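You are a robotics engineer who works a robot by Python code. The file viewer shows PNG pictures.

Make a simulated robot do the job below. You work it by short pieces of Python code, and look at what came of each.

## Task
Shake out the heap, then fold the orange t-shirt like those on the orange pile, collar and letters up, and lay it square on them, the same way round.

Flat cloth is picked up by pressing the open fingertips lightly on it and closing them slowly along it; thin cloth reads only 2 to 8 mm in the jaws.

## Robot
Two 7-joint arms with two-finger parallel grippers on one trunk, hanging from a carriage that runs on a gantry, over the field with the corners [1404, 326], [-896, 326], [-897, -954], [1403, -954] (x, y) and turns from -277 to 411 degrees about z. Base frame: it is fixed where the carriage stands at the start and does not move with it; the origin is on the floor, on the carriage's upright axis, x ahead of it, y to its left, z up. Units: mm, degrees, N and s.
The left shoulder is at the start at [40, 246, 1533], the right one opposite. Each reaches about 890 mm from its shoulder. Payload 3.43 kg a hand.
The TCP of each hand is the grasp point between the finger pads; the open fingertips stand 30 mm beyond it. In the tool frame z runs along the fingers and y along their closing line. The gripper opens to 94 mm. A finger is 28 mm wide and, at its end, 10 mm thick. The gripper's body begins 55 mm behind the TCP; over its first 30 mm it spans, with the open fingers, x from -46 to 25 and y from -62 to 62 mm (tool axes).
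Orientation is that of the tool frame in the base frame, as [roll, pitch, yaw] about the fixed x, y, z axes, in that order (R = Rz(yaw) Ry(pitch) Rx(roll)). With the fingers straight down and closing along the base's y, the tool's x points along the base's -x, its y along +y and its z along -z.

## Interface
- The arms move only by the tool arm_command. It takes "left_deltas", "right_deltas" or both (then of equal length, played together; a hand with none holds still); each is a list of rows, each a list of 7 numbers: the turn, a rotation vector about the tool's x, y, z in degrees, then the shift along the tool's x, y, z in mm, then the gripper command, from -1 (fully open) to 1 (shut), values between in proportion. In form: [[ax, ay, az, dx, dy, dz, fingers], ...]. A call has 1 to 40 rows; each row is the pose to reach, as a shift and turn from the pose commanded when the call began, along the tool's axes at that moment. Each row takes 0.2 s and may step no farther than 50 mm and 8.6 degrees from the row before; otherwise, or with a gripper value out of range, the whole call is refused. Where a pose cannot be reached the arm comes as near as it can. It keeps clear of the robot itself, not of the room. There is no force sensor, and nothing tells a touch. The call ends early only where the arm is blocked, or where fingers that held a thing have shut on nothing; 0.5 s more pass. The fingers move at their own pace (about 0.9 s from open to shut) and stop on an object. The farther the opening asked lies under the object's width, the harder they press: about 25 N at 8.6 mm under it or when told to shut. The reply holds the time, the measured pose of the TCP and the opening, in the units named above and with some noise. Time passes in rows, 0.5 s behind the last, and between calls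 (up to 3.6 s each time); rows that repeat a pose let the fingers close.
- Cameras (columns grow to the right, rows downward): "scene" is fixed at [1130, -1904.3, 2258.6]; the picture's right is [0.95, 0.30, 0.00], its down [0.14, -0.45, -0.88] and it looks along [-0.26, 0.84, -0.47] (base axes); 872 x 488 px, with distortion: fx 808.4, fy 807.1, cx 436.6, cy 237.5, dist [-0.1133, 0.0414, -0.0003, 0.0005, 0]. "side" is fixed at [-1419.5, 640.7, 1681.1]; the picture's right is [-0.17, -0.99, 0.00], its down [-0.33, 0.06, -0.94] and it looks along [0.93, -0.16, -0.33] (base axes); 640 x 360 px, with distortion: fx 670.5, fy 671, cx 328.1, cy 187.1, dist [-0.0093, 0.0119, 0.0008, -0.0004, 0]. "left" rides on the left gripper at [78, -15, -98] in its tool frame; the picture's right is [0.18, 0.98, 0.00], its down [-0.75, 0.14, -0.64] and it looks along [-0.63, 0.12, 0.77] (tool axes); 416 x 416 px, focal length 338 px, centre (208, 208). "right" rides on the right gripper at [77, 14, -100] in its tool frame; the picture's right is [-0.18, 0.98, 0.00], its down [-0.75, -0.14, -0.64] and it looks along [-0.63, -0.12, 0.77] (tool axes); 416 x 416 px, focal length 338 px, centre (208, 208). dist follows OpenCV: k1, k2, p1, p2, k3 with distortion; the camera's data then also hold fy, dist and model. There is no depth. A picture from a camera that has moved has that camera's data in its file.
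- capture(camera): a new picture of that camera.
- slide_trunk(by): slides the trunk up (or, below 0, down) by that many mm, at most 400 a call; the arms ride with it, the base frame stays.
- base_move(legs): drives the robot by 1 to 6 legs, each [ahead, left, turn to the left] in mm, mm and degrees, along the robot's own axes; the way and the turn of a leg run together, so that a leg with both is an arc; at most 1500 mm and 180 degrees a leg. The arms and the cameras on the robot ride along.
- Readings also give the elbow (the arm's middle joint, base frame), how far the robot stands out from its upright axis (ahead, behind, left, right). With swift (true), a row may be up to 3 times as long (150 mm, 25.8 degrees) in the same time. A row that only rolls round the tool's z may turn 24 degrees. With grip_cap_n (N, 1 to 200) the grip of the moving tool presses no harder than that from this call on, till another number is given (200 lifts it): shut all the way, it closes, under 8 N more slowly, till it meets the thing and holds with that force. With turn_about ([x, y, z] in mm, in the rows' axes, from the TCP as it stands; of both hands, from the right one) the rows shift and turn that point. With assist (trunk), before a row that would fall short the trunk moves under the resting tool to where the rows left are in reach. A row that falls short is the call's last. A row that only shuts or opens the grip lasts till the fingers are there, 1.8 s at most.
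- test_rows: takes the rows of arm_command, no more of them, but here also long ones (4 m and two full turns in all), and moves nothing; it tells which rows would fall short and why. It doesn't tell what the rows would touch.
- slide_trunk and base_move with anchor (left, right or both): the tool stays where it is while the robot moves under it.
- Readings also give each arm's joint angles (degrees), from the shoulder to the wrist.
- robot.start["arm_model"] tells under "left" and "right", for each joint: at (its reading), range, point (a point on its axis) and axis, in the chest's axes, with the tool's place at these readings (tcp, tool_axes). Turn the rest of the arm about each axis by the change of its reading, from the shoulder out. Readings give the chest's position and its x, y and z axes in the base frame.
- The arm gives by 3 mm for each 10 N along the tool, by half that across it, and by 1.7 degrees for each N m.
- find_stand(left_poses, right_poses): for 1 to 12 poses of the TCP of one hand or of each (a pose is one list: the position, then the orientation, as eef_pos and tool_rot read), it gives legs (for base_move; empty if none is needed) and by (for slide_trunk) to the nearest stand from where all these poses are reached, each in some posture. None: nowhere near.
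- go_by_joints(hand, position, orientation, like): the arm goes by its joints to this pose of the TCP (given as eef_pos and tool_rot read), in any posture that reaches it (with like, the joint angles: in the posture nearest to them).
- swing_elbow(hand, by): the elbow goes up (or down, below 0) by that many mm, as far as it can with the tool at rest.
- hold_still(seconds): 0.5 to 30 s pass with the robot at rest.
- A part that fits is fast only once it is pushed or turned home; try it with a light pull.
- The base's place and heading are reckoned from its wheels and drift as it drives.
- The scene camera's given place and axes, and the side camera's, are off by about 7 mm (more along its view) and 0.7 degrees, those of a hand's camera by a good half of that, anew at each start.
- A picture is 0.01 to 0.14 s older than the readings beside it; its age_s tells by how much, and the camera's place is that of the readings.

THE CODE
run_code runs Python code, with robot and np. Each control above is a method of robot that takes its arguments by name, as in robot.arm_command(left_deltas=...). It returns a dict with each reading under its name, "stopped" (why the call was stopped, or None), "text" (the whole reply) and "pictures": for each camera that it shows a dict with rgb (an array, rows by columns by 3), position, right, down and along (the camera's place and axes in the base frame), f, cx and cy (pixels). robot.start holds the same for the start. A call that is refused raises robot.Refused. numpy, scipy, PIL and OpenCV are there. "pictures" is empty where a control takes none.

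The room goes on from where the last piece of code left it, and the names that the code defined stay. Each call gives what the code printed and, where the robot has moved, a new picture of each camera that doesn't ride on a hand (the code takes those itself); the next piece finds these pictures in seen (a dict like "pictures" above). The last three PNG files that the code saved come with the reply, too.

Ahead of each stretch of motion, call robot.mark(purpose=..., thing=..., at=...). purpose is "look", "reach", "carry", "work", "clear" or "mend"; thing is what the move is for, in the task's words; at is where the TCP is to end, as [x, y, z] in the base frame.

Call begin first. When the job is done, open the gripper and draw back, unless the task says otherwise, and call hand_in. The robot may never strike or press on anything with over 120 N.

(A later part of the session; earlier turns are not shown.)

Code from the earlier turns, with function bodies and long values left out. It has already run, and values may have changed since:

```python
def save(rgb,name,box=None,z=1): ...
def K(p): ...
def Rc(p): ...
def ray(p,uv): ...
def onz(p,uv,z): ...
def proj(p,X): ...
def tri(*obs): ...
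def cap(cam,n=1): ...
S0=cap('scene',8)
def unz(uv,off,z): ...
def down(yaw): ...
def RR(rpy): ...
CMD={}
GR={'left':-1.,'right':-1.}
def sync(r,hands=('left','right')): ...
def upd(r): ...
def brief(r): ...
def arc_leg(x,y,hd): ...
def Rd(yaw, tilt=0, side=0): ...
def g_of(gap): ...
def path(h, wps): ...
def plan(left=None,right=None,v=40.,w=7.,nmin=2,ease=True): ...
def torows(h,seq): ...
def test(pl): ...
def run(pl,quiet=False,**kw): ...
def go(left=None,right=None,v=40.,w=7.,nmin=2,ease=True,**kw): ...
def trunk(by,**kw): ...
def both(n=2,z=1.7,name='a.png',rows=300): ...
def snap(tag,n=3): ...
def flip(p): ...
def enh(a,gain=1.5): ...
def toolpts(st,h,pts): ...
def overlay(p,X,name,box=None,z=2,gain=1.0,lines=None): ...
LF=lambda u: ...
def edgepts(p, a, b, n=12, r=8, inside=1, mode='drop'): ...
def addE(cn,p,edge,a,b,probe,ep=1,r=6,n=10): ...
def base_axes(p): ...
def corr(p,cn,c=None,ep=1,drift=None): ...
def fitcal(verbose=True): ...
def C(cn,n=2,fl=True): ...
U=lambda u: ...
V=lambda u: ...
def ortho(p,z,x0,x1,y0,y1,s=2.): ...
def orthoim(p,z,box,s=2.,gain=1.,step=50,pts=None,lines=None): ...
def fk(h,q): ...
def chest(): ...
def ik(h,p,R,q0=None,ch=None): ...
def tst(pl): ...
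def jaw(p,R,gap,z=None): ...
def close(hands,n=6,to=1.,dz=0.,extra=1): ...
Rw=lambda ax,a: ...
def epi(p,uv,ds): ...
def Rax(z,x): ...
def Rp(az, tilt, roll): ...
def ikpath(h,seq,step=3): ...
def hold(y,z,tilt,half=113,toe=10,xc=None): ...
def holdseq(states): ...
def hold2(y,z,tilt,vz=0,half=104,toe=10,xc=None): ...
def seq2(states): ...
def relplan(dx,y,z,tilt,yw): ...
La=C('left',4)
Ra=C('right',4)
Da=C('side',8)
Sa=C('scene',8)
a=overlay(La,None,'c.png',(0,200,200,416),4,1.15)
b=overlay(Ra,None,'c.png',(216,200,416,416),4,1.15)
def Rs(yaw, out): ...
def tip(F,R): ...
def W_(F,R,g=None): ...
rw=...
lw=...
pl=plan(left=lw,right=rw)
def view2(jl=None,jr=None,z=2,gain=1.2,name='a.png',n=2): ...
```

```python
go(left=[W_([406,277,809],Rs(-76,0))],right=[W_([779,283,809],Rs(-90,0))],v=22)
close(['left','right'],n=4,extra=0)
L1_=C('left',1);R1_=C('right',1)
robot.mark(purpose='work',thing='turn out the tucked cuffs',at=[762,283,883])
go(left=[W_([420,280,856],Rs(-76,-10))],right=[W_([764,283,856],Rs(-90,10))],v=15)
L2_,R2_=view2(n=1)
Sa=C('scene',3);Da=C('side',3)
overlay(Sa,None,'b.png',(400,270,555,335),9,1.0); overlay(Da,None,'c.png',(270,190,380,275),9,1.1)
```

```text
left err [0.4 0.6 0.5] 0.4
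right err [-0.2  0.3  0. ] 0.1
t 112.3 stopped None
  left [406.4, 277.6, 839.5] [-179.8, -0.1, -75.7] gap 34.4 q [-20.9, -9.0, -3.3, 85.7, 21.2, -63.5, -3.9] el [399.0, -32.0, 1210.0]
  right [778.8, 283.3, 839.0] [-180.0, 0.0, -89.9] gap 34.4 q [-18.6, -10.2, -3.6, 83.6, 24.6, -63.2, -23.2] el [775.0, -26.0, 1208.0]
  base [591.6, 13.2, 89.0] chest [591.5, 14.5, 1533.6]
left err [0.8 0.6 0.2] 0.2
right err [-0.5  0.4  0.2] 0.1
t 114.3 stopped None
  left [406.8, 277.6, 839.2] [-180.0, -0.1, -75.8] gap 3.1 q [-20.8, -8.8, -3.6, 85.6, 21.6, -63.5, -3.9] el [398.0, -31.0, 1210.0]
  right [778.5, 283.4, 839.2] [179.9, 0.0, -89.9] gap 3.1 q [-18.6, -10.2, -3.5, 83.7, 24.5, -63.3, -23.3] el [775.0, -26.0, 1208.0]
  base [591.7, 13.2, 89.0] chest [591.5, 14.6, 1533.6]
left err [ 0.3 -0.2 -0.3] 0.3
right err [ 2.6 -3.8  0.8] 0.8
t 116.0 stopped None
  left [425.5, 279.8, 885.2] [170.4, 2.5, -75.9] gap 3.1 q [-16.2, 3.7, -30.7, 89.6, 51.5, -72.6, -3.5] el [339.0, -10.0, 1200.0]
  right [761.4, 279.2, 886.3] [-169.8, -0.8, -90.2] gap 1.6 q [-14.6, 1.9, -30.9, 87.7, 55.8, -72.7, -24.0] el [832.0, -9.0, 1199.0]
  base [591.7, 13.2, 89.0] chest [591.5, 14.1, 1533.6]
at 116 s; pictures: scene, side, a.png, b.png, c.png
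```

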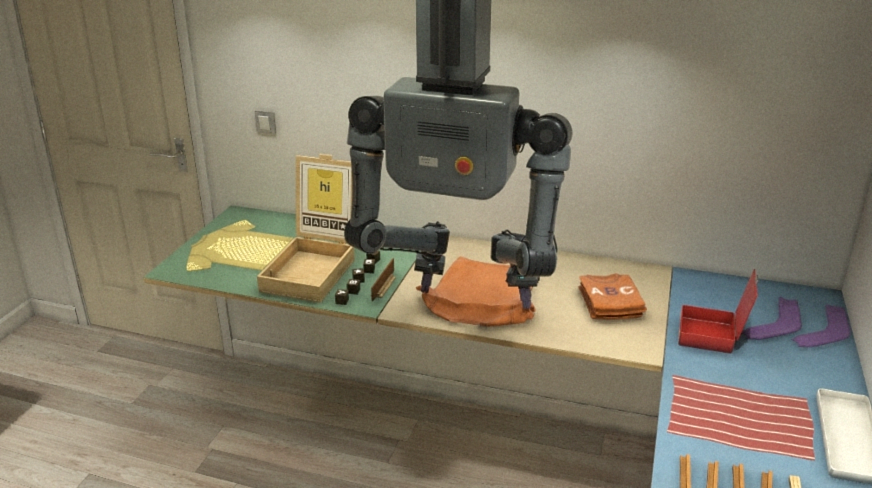

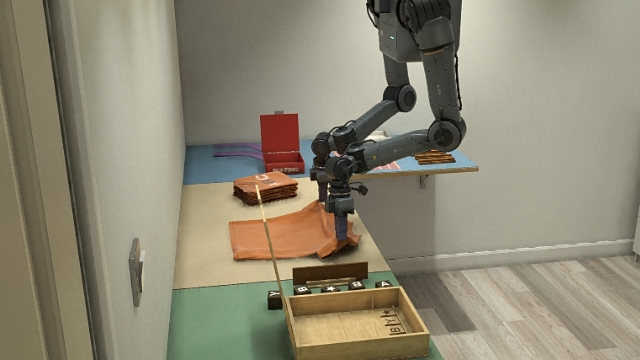

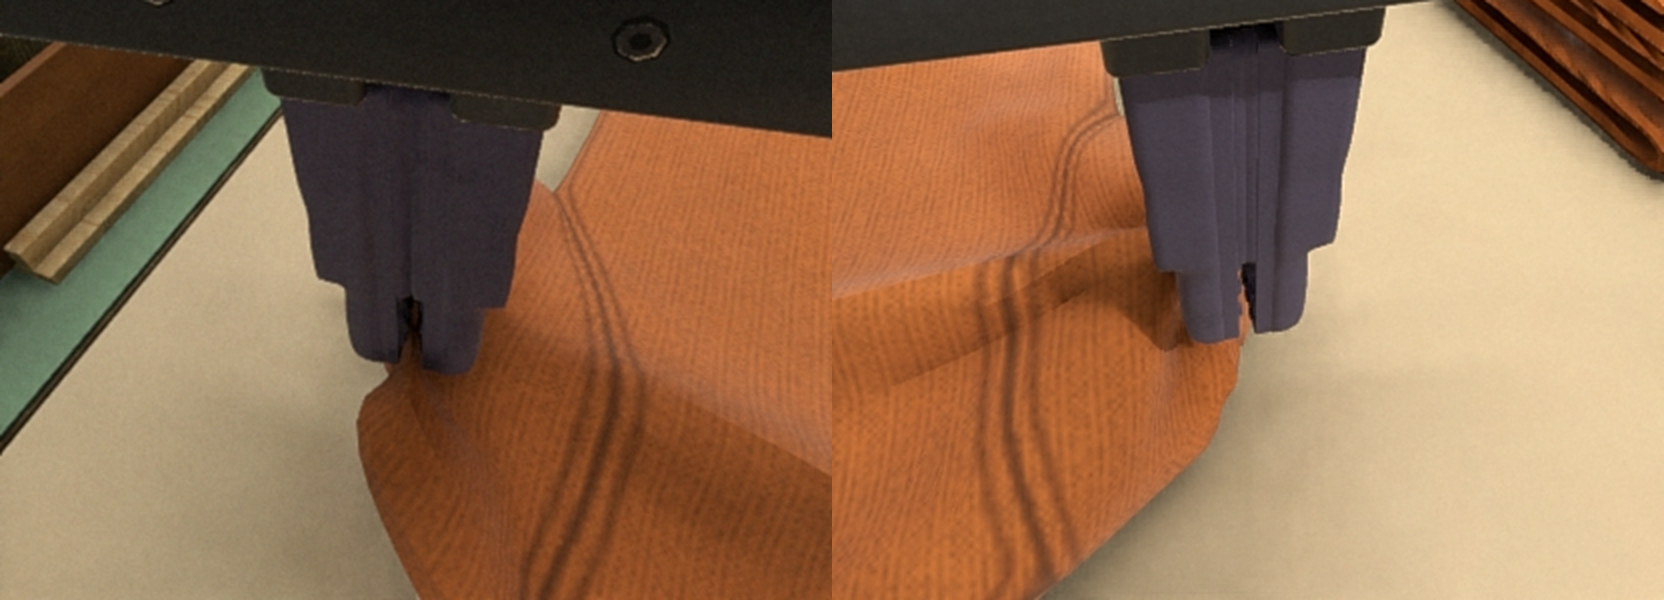

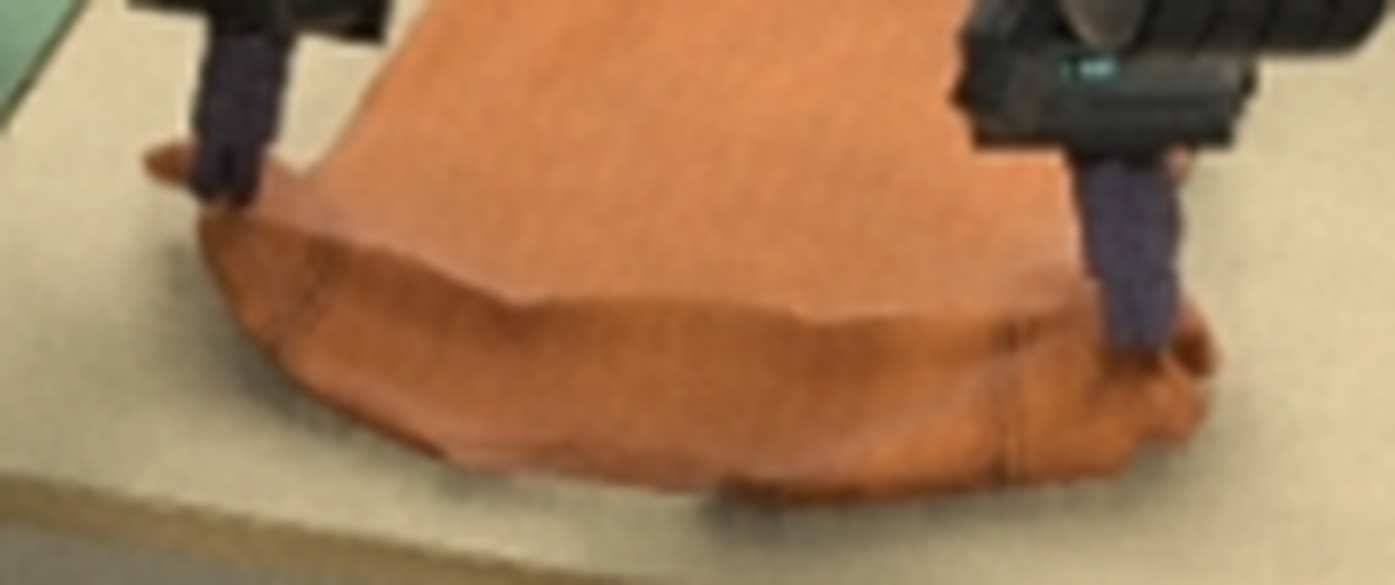

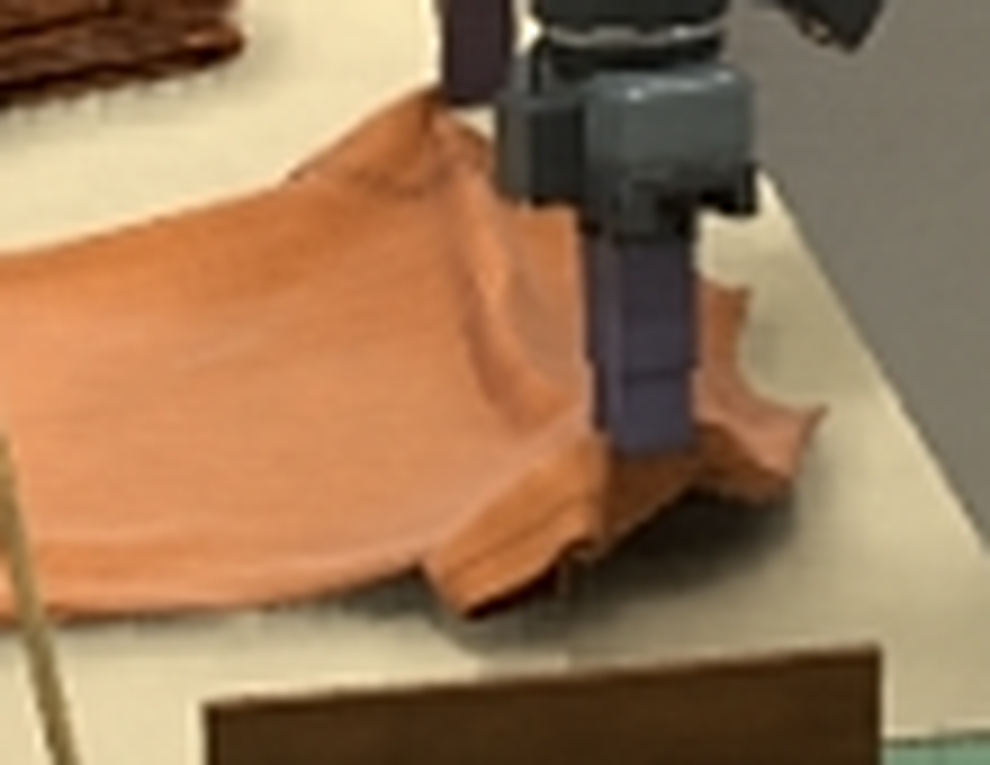

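```python
go(left=[W_([450,282,858],Rs(-76,-20))],right=[W_([734,283,858],Rs(-90,20))],v=12,w=4)
L2_,R2_=view2(n=1)
Sa=C('scene',4);Da=C('side',4)
overlay(Sa,None,'b.png',(400,270,555,335),9,1.0); overlay(Da,None,'c.png',(270,190,380,275),9,1.1)
```

```text
left err [ 0.2  0.1 -0.2] 0.1
right err [-0.  -0.5  0.4] 0.1
!! t: 118.2
left_eef_pos: [460.5, 282.1, 886.0]
left_tool_rot: [160.6, 4.7, -76.7]
left_finger_gap: 3.1
left_joint angles: [0.1, 13.0, -61.1, 81.6, 55.0, -86.4, 21.4]
left_elbow: [297.0, 76.0, 1197.0]
right_eef_pos: [723.7, 282.5, 886.6]
right_tool_rot: [-160.1, 0.0, -89.9]
right_finger_gap: 0.0
right_joint angles: [-1.9, 3.7, -54.5, 75.0, 75.4, -78.5, -20.2]
right_elbow: [835.0, 57.0, 1193.0]
left joints allow a turn about the tool's z of: [360.0, -10.0]
right joints allow a turn about the tool's z of: [60.0, -350.0]
trunk travel left (down, up): [-766.0, 15.0]
robot x, y, heading: [591.6, 13.2, 89.0]
stands out: [320.0, 90.0, 380.0, 320.0]
chest position: [591.4, 14.5, 1533.4]
chest axes: [[0.0186, 0.9998, -0.0001], [-0.9998, 0.0186, 0.0], [0.0, 0.0001, 1.0]]
stopped in row 4 (right hand): the held thing left the tool; the commanded pose is now the measured one
Traceback (most recent call last):
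  File "code48", line 2, in <module>
    go(left=[W_([450,282,858],Rs(-76,-20))],right=[W_([734,283,858],Rs(-90,20))],v=12,w=4)
    ~~^^^^^^^^^^^^^^^^^^^^^^^^^^^^^^^^^^^^^^^^^^^^^^^^^^^^^^^^^^^^^^^^^^^^^^^^^^^^^^^^^^^^
  File "code6", line 59, in go
    def go(left=None,right=None,v=40.,w=7.,nmin=2,ease=True,**kw): return run(plan(left,right,v,w,nmin,ease),**kw)
                                                                          ~~~^^^^^^^^^^^^^^^^^^^^^^^^^^^^^^^^^^^^^
  File "code6", line 56, in run
    sync(r,part.keys()); raise RuntimeError('move fell short')
                         ^^^^^^^^^^^^^^^^^^^^^^^^^^^^^^^^^^^^^
RuntimeError: move fell short
at 118 s; pictures: scene, side
```

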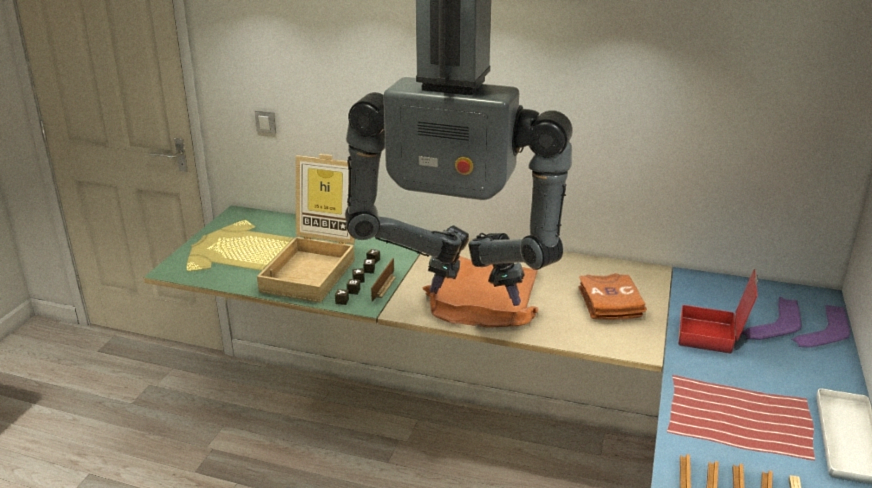

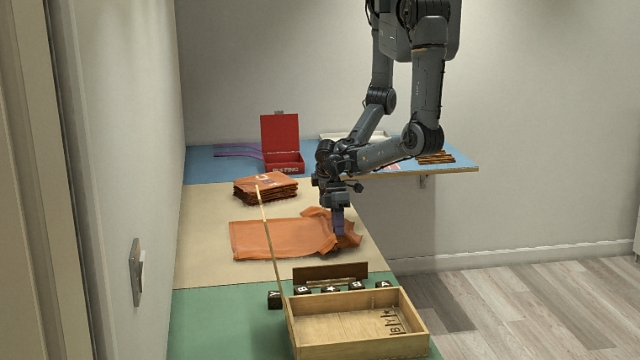

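```python
L2_,R2_=view2(n=2)
Sa=C('scene',6);Da=C('side',6)
overlay(Sa,None,'b.png',(400,265,555,335),9,1.0); overlay(Da,None,'c.png',(270,190,380,275),9,1.1)
```

```text
at 118 s; pictures: a.png, b.png, c.png
```

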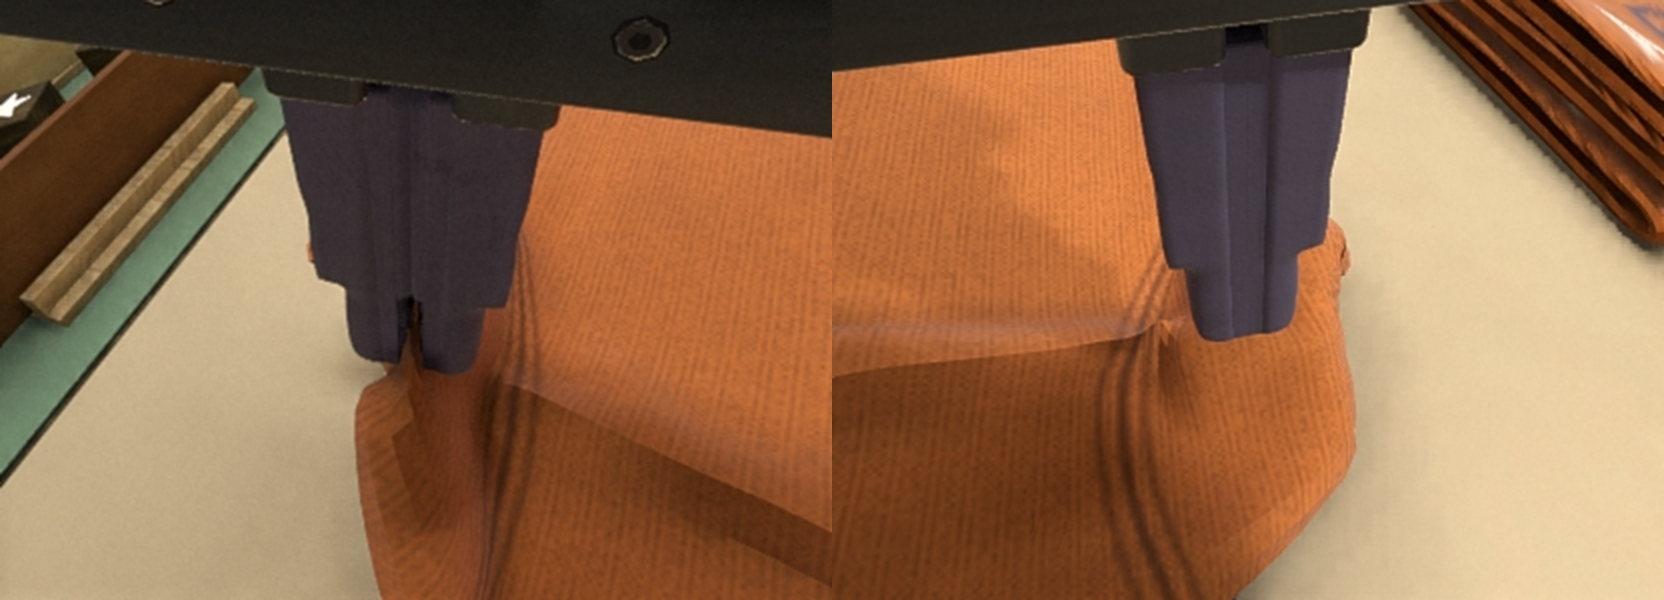

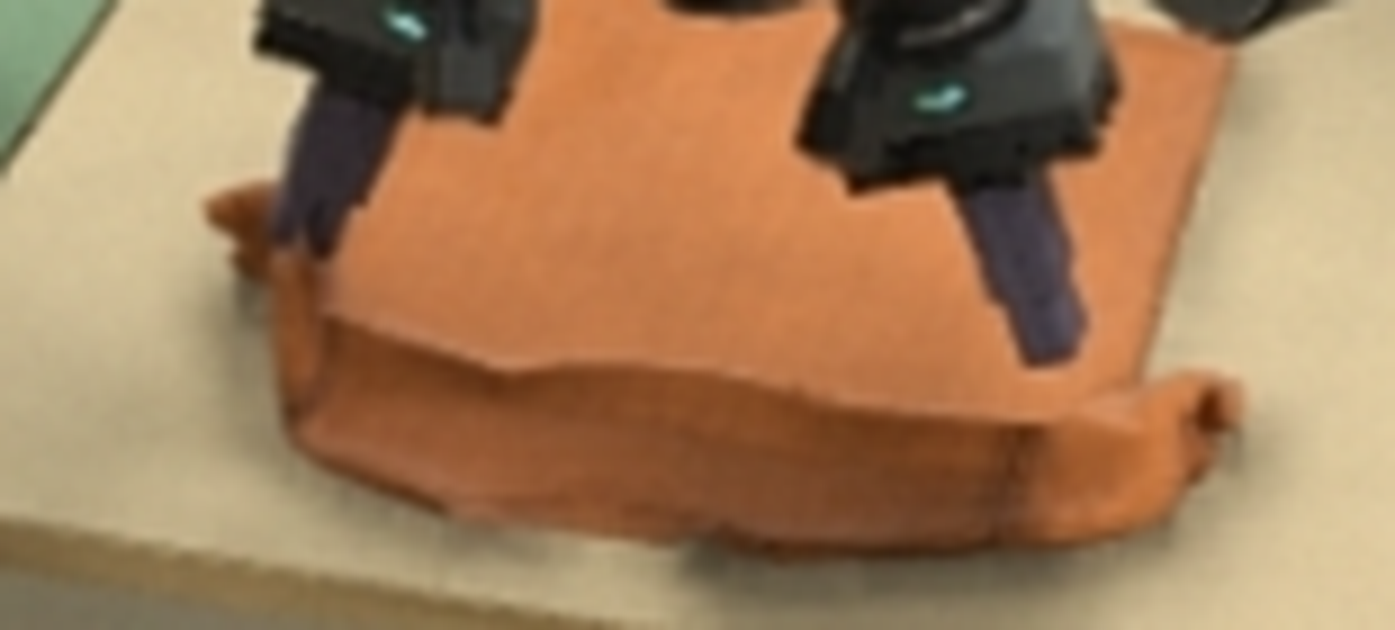

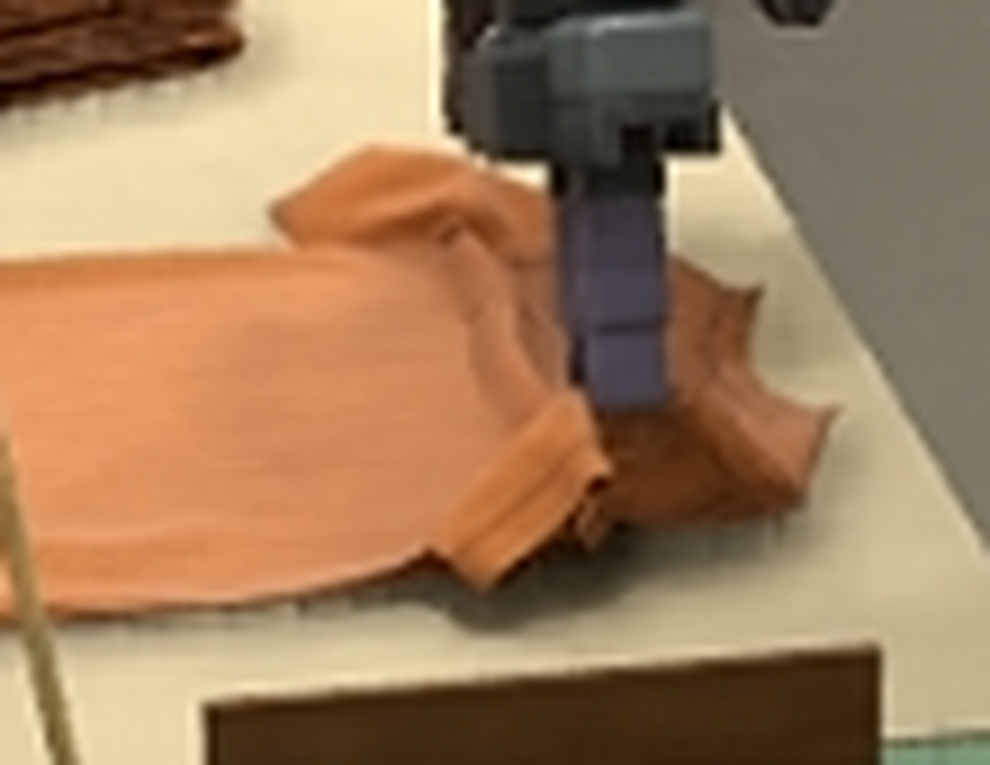

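```python
robot.mark(purpose='work',thing='lay the left cuff outward',at=[445,282,845])
lw=[W_([438,280,850],Rs(-76,-27),1),W_([432,278,820],Rs(-76,-32),1)]
rw=[W_([775,280,885],Rs(-85,8),g_of(40)),W_([790,280,890],Rs(-80,0),g_of(50))]
pl=plan(left=lw,right=rw,v=[18,12]); t=tst(pl); print(t[:300])
if 'every row' in t:
    run(pl)
    L2_,R2_=view2(n=1)
    Sa=C('scene',3);Da=C('side',3)
    overlay(Sa,None,'b.png',(400,265,555,335),9,1.0); overlay(Da,None,'c.png',(270,190,380,275),9,1.1)
```

```text
every row is in reach
left err [-0.1 -0.4  0.2] 0.3
right err [-0.3  0.2 -0.3] 0.2
t 120.3 stopped None
  left [447.8, 277.6, 845.6] [148.6, 7.2, -78.0] gap 3.1 q [6.0, 7.4, -69.8, 62.7, 55.0, -86.7, 28.5] el [332.0, 106.0, 1196.0]
  right [789.7, 280.2, 919.7] [-179.9, -0.2, -80.0] gap 48.7 q [-23.1, -2.8, -12.8, 101.3, 36.1, -76.9, -35.7] el [813.0, -54.0, 1210.0]
  base [591.7, 13.2, 89.0] chest [591.4, 14.5, 1533.2]
at 120 s; pictures: scene, side, a.png, b.png, c.png
```

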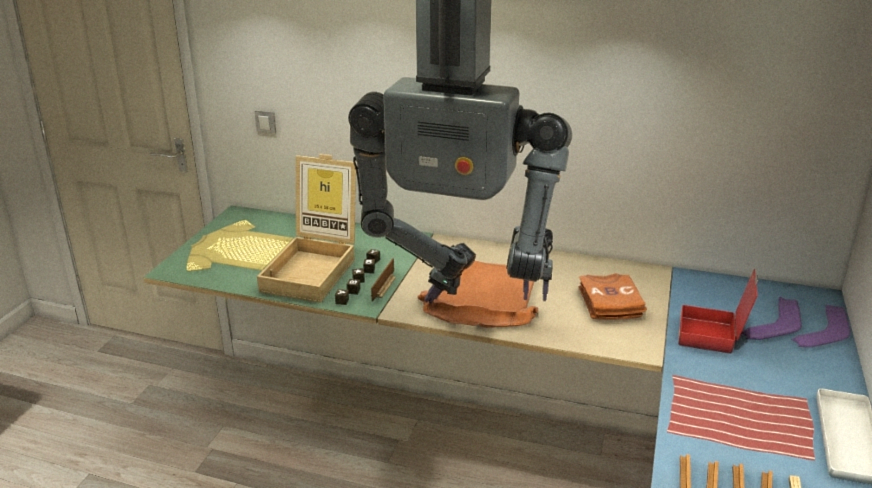

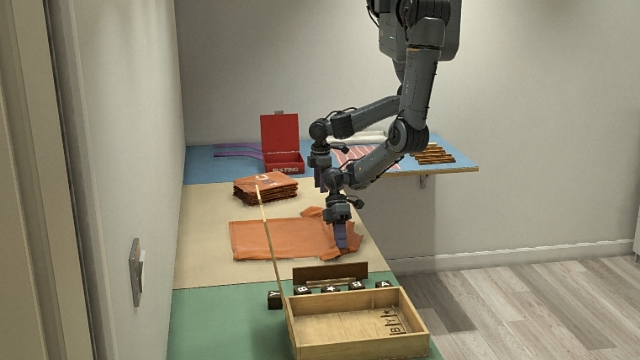

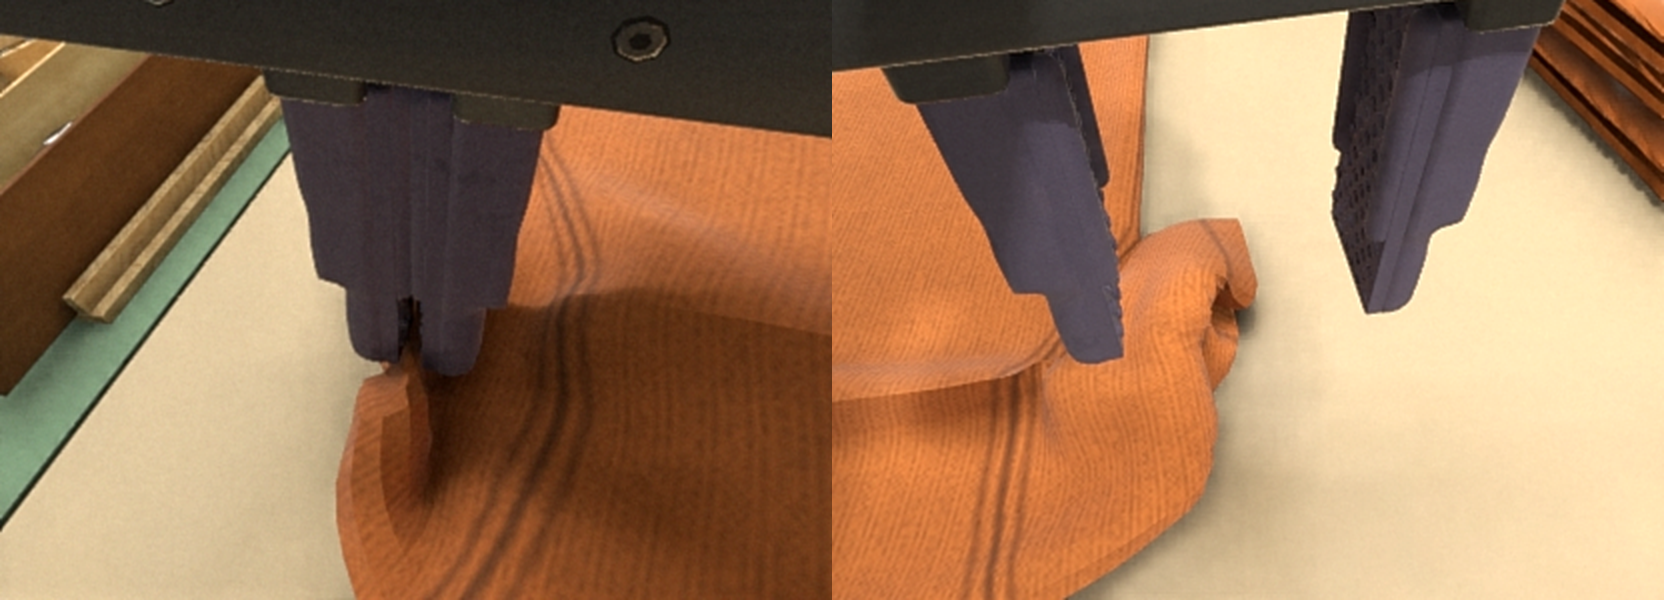

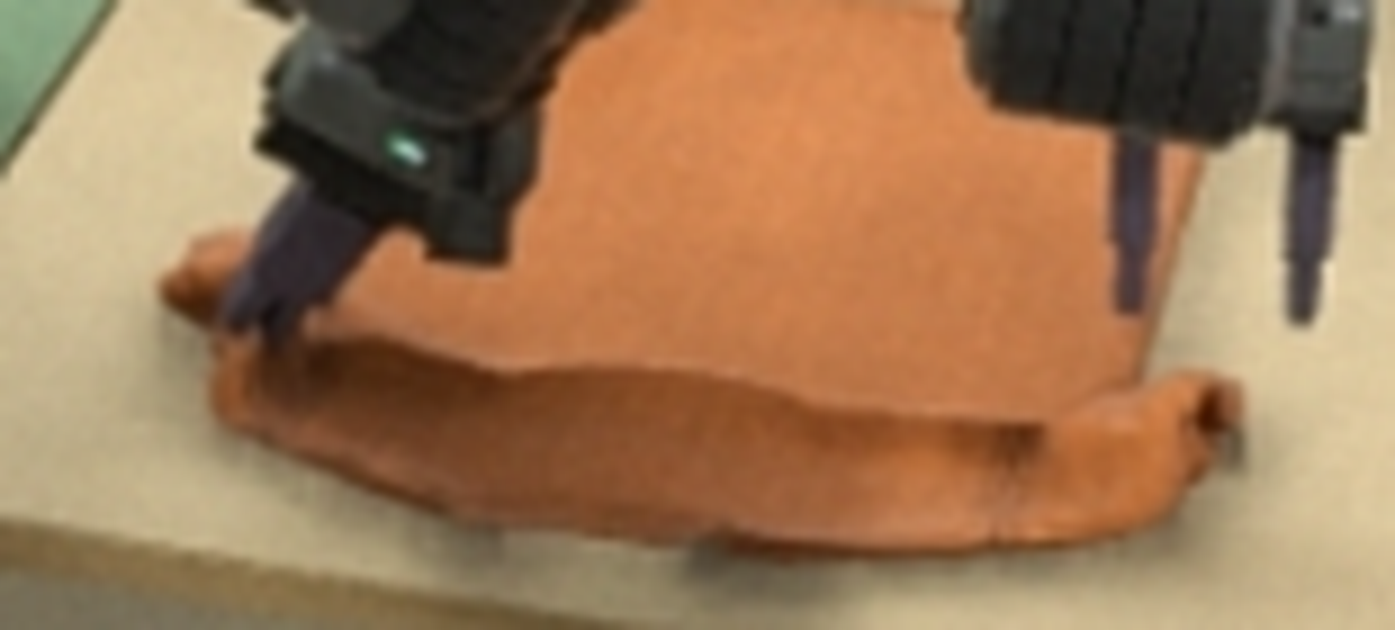

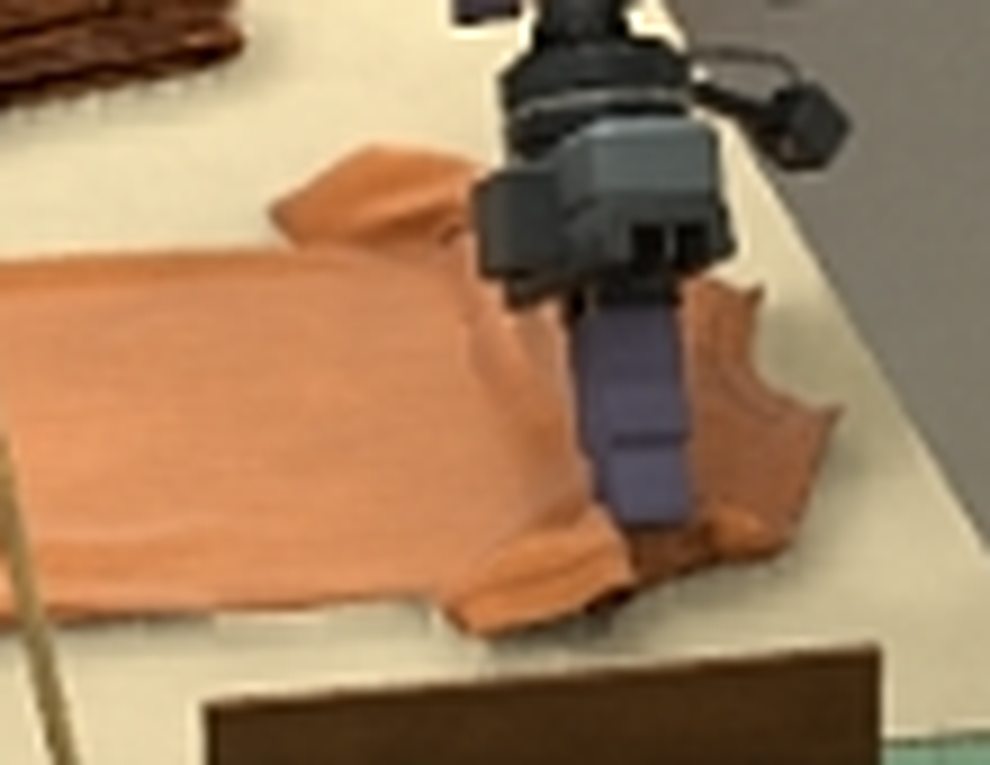

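```python
p,R=CMD['left']
lw=[(p+[8,0,40],R,g_of(26)),W_([480,232,872],Rd(-140),g_of(40)),W_([487,212,865],Rd(-198),g_of(40))]
rw=[W_([775,268,890],Rd(-70),g_of(44)),W_([725,235,880],Rd(-25),g_of(40)),W_([695,213,865],Rd(14),g_of(40))]
pl=plan(left=lw,right=rw,v=[20,40,40],w=8.3)
pl['left']=[(p,R,g_of(24))]+[(a,b,min(c,g_of(24))) for a,b,c in pl['left']]; pl['right']=[CMD['right']+(GR['right'],)]+pl['right']
t=tst(pl); print(len(pl['left']),t[:400]); ikpath('left',pl['left'],4)
if 'every row' in t:
    robot.mark(purpose='mend',thing='the ridge across the orange t-shirt',at=[695,213,836])
    run(pl)
    Lb,Rb=view2([jaw([487,212,836],Rd(-198),40)],[jaw([695,213,836],Rd(14),40)])
    Sa=C('scene',3)
    overlay(Sa,None,'b.png',(400,250,555,335),8,1.0)
```

```text
20 every row is in reach
left 0 [448. 278. 845.] [  6.   7. -70.  63.  55. -86.  29.] 0.0 [ 332.  105. 1196.]
left 4 [461. 275. 891.] [  9.  16. -78.  80.  56. -94.  22.] 0.0 [ 284.  117. 1204.]
left 8 [473. 251. 900.] [ -8.  20. -58.  95.  36. -81.  -1.] 0.0 [ 253.   34. 1207.]
left 12 [481. 229. 902.] [-23.  14. -34. 101.   6. -75. -24.] 0.0 [ 278.  -43. 1216.]
left 16 [486. 217. 899.] [-20.  19. -38. 101.  -7. -74. -38.] 0.0 [ 251.  -27. 1218.]
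left 19 [487. 212. 895.] [-17.  22. -41. 101. -15. -73. -47.] 0.0 [ 237.  -10. 1219.]
left err [0.2 0.5 0.1] 0.3
right err [-0.1  0.4 -0.5] 0.2
t 125.2 stopped None
  left [487.2, 212.5, 895.1] [179.9, -0.3, 161.9] gap 41.2 q [-16.5, 22.3, -41.9, 100.5, -15.3, -72.9, -46.1] el [235.0, -8.0, 1219.0]
  right [694.9, 213.4, 894.5] [179.8, -0.1, 14.0] gap 39.7 q [-20.9, 15.7, -38.7, 99.7, 5.5, -74.0, -69.0] el [910.0, -47.0, 1215.0]
  base [591.7, 13.2, 89.0] chest [591.4, 14.5, 1533.3]
at 125 s; pictures: scene, side, a.png, b.png
```

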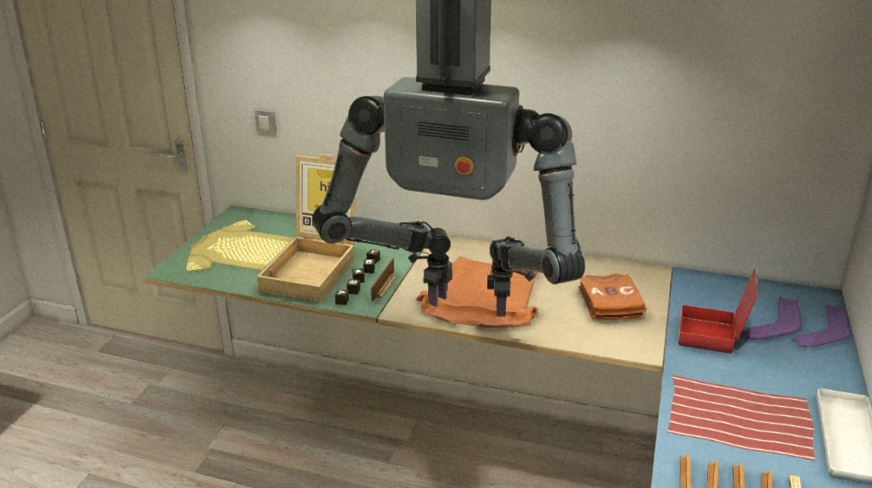

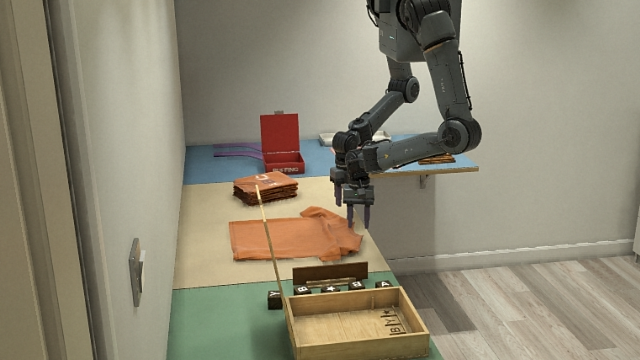

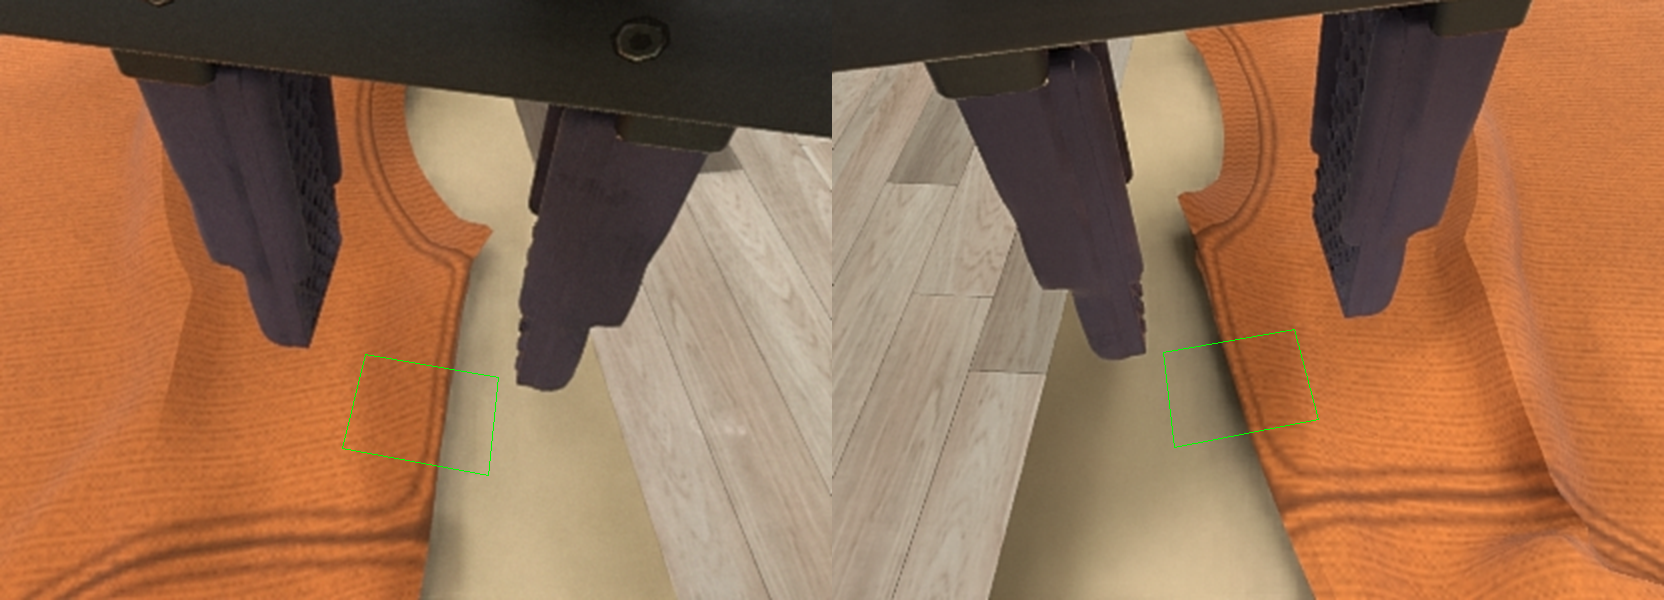

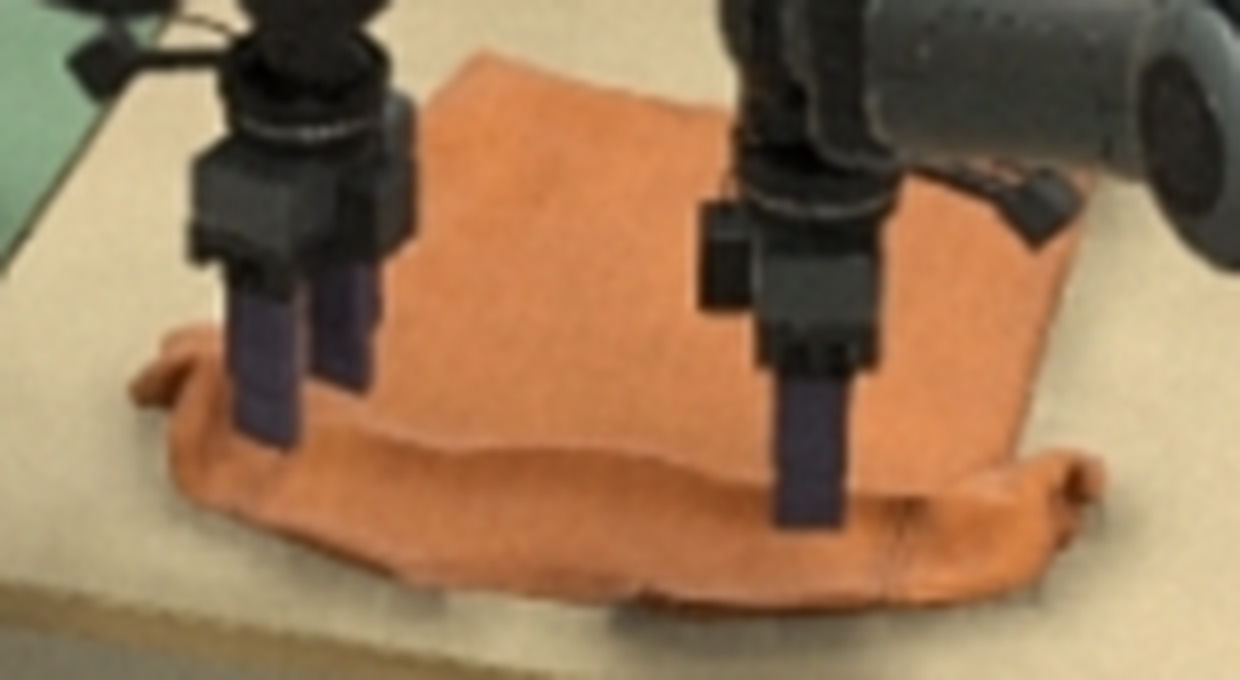

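```python
go(left=[W_([485,212,805],Rd(-198))],right=[W_([698,217,805],Rd(14))],v=22,quiet=True)
close(['left','right'],n=4,extra=0)
go(left=[W_([483,201,818],Rw('x',22)*Rd(-198))],right=[W_([700,204,818],Rw('x',22)*Rd(14))],v=12,w=6)
Lb,Rb=view2(n=1)
Sa=C('scene',3);Da=C('side',3)
overlay(Sa,None,'b.png',(400,250,555,335),8,1.0);overlay(Da,None,'c.png',(215,200,385,275),7,1.05)
```

```text
left err [ 0.2  0.5 -0.3] 0.2
right err [ 0.  -0.1  0.3] 0.2
t 132.9 stopped None
  left [485.2, 212.5, 834.7] [179.9, -0.2, 162.0] gap 2.8 q [-12.3, 20.4, -46.0, 87.2, -10.2, -63.7, -48.5] el [248.0, 13.1, 1211.0]
  right [698.0, 216.9, 835.3] [179.8, -0.1, 13.9] gap 2.5 q [-17.7, 12.4, -37.5, 86.4, 3.3, -65.1, -68.7] el [891.0, -30.0, 1207.0]
  base [591.6, 13.2, 89.0] chest [591.5, 14.5, 1533.5]
left err [ 0.1  0.2 -0.3] 0.2
right err [0.5 0.  0.3] 0.3
t 134.4 stopped None
  left [483.1, 190.0, 845.5] [159.0, -6.8, 163.3] gap 2.8 q [-5.4, 28.8, -80.3, 89.0, 37.4, -50.7, -56.6] el [209.0, 37.0, 1223.0]
  right [700.5, 192.8, 846.1] [-158.4, -5.4, 13.0] gap 2.5 q [-18.9, 22.0, -59.6, 89.0, 35.4, -43.4, -72.4] el [939.0, -42.0, 1222.0]
  base [591.6, 13.2, 89.0] chest [591.4, 14.6, 1533.6]
at 134 s; pictures: scene, side, a.png, b.png, c.png
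```

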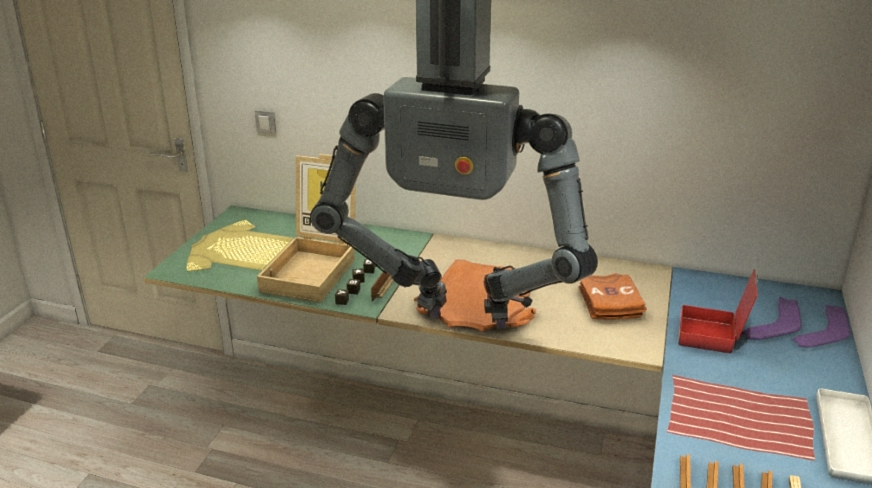

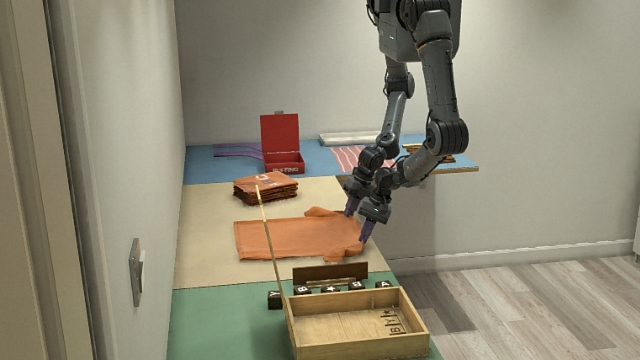

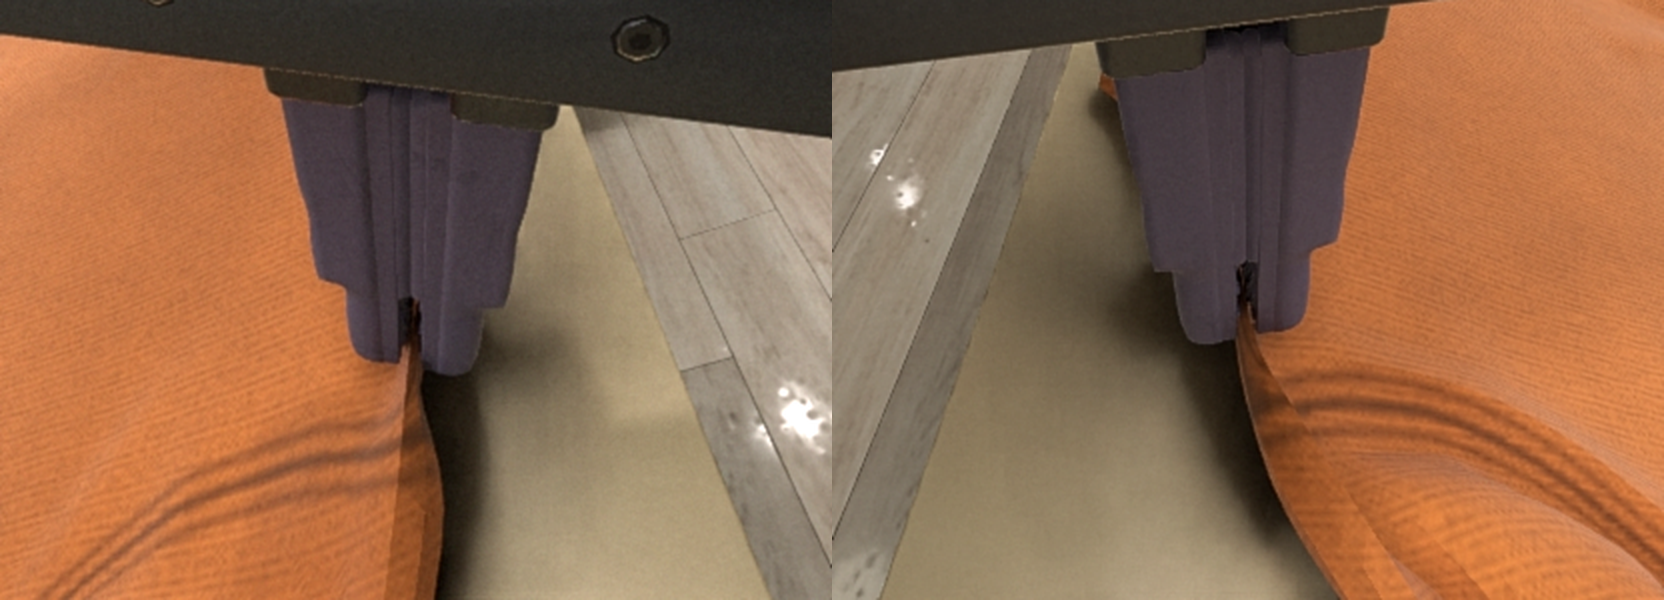

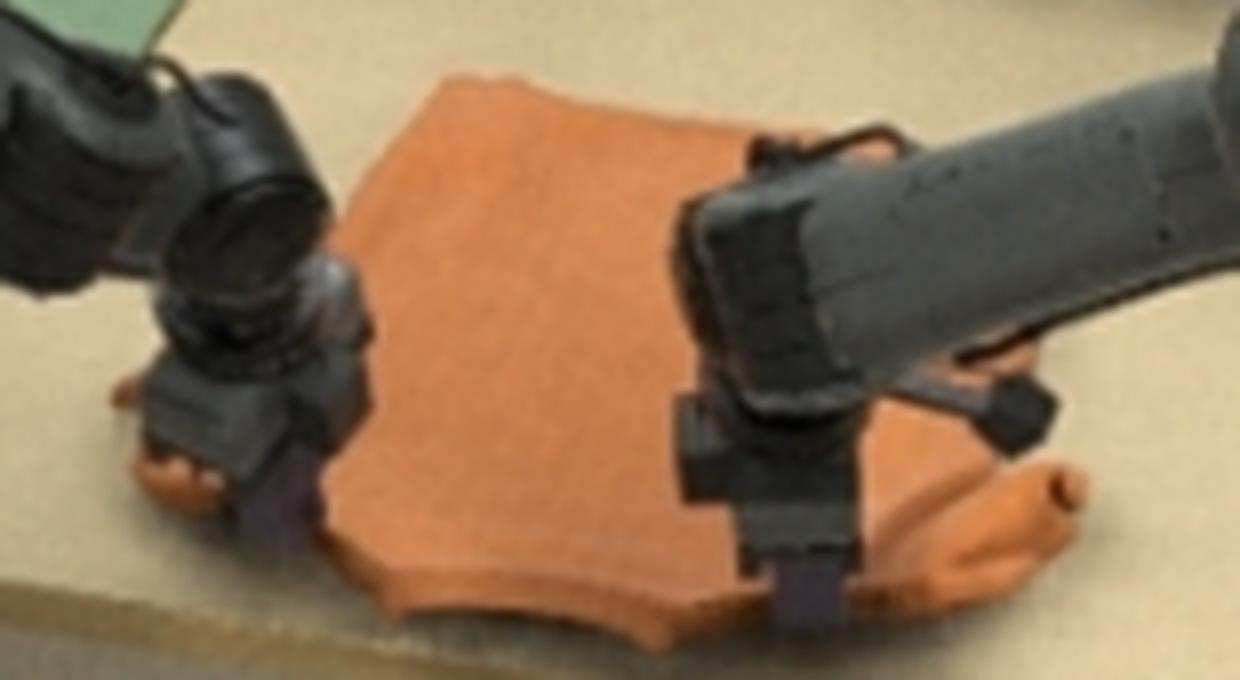

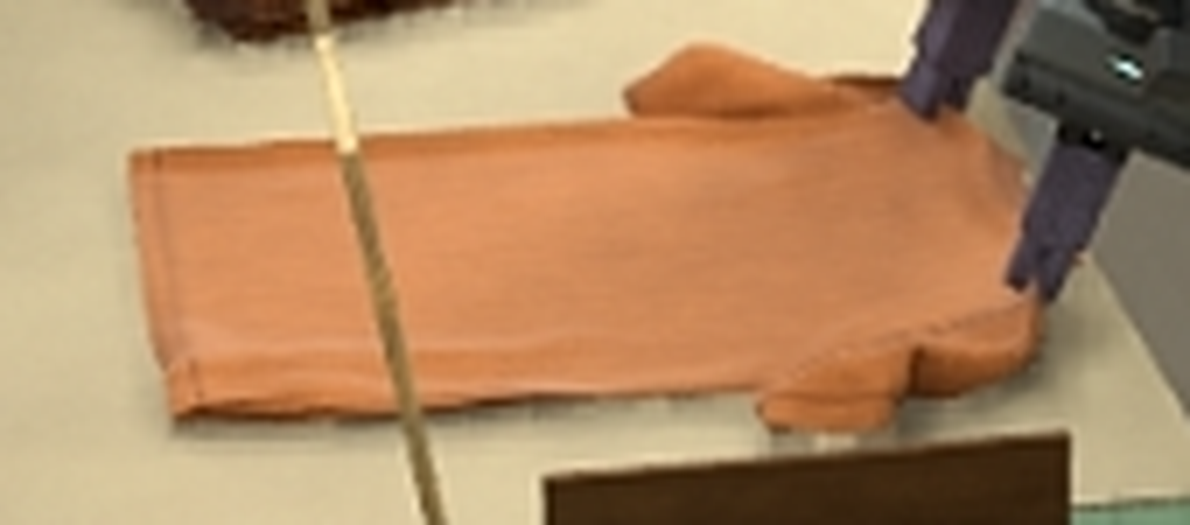

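```python
robot.mark(purpose='clear',thing='the orange t-shirt, laid flat',at=[730,205,1020])
w={}
for h,sg in(('left',-1),('right',1)):
    p,R=CMD[h]
    w[h]=[(p+[0,-22,30],R,g_of(30)),([590+sg*140,205,1020],Rd(-90+sg*20,10),-1.)]
pl=plan(left=w['left'],right=w['right'],v=[20,45],w=8.3)
for h in pl: pl[h]=[(CMD[h][0]+[0,0,1],CMD[h][1],g_of(26))]+[(a,b,min(c,g_of(26))) for a,b,c in pl[h]]
t=tst(pl); print(len(pl['left']),t[:300])
if 'every row' in t: run(pl)
La=C('left',3);Ra=C('right',3);Da=C('side',3);Sa=C('scene',4)
box=(330,860,130,640)
orthoim(La,806,box,1.7,1.1).save('a.png');orthoim(Ra,806,box,1.7,1.1).save('b.png');orthoim(Sa,806,(330,1180,130,680),1.7,1.).save('c.png')
Pq=[onz(corr(S0,'scene'),unz(u,(565,260),12),858) for u in [(170,200),(770,182),(962,530),(350,575)]]
print(np.round(Pq)); print([np.linalg.norm(Pq[i]-Pq[(i+1)%4]).round() for i in range(4)])
```

```text
15 every row is in reach
left err [ 0.5 -0.2  0. ] 0.1
right err [-0.3 -0.4 -0.1] 0.1
t 138.7 stopped None
  left [450.5, 204.8, 1020.0] [-180.0, 9.9, -110.0] gap 91.8 q [-32.8, 23.2, -41.6, 127.6, 47.3, -75.1, -20.4] el [229.0, -92.0, 1252.0]
  right [729.7, 204.6, 1019.9] [-180.0, 10.1, -69.9] gap 91.8 q [-33.9, 12.1, -39.0, 125.8, 63.0, -72.8, -46.6] el [887.0, -118.0, 1241.9]
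  base [591.6, 13.2, 89.0] chest [591.4, 14.5, 1533.6]
[[ 901.  516.  858.]
 [1065.  576.  858.]
 [1133.  402.  858.]
 [ 976.  332.  858.]]
[np.float64(175.0), np.float64(187.0), np.float64(172.0), np.float64(199.0)]
at 139 s; pictures: scene, side, a.png, b.png, c.png
```

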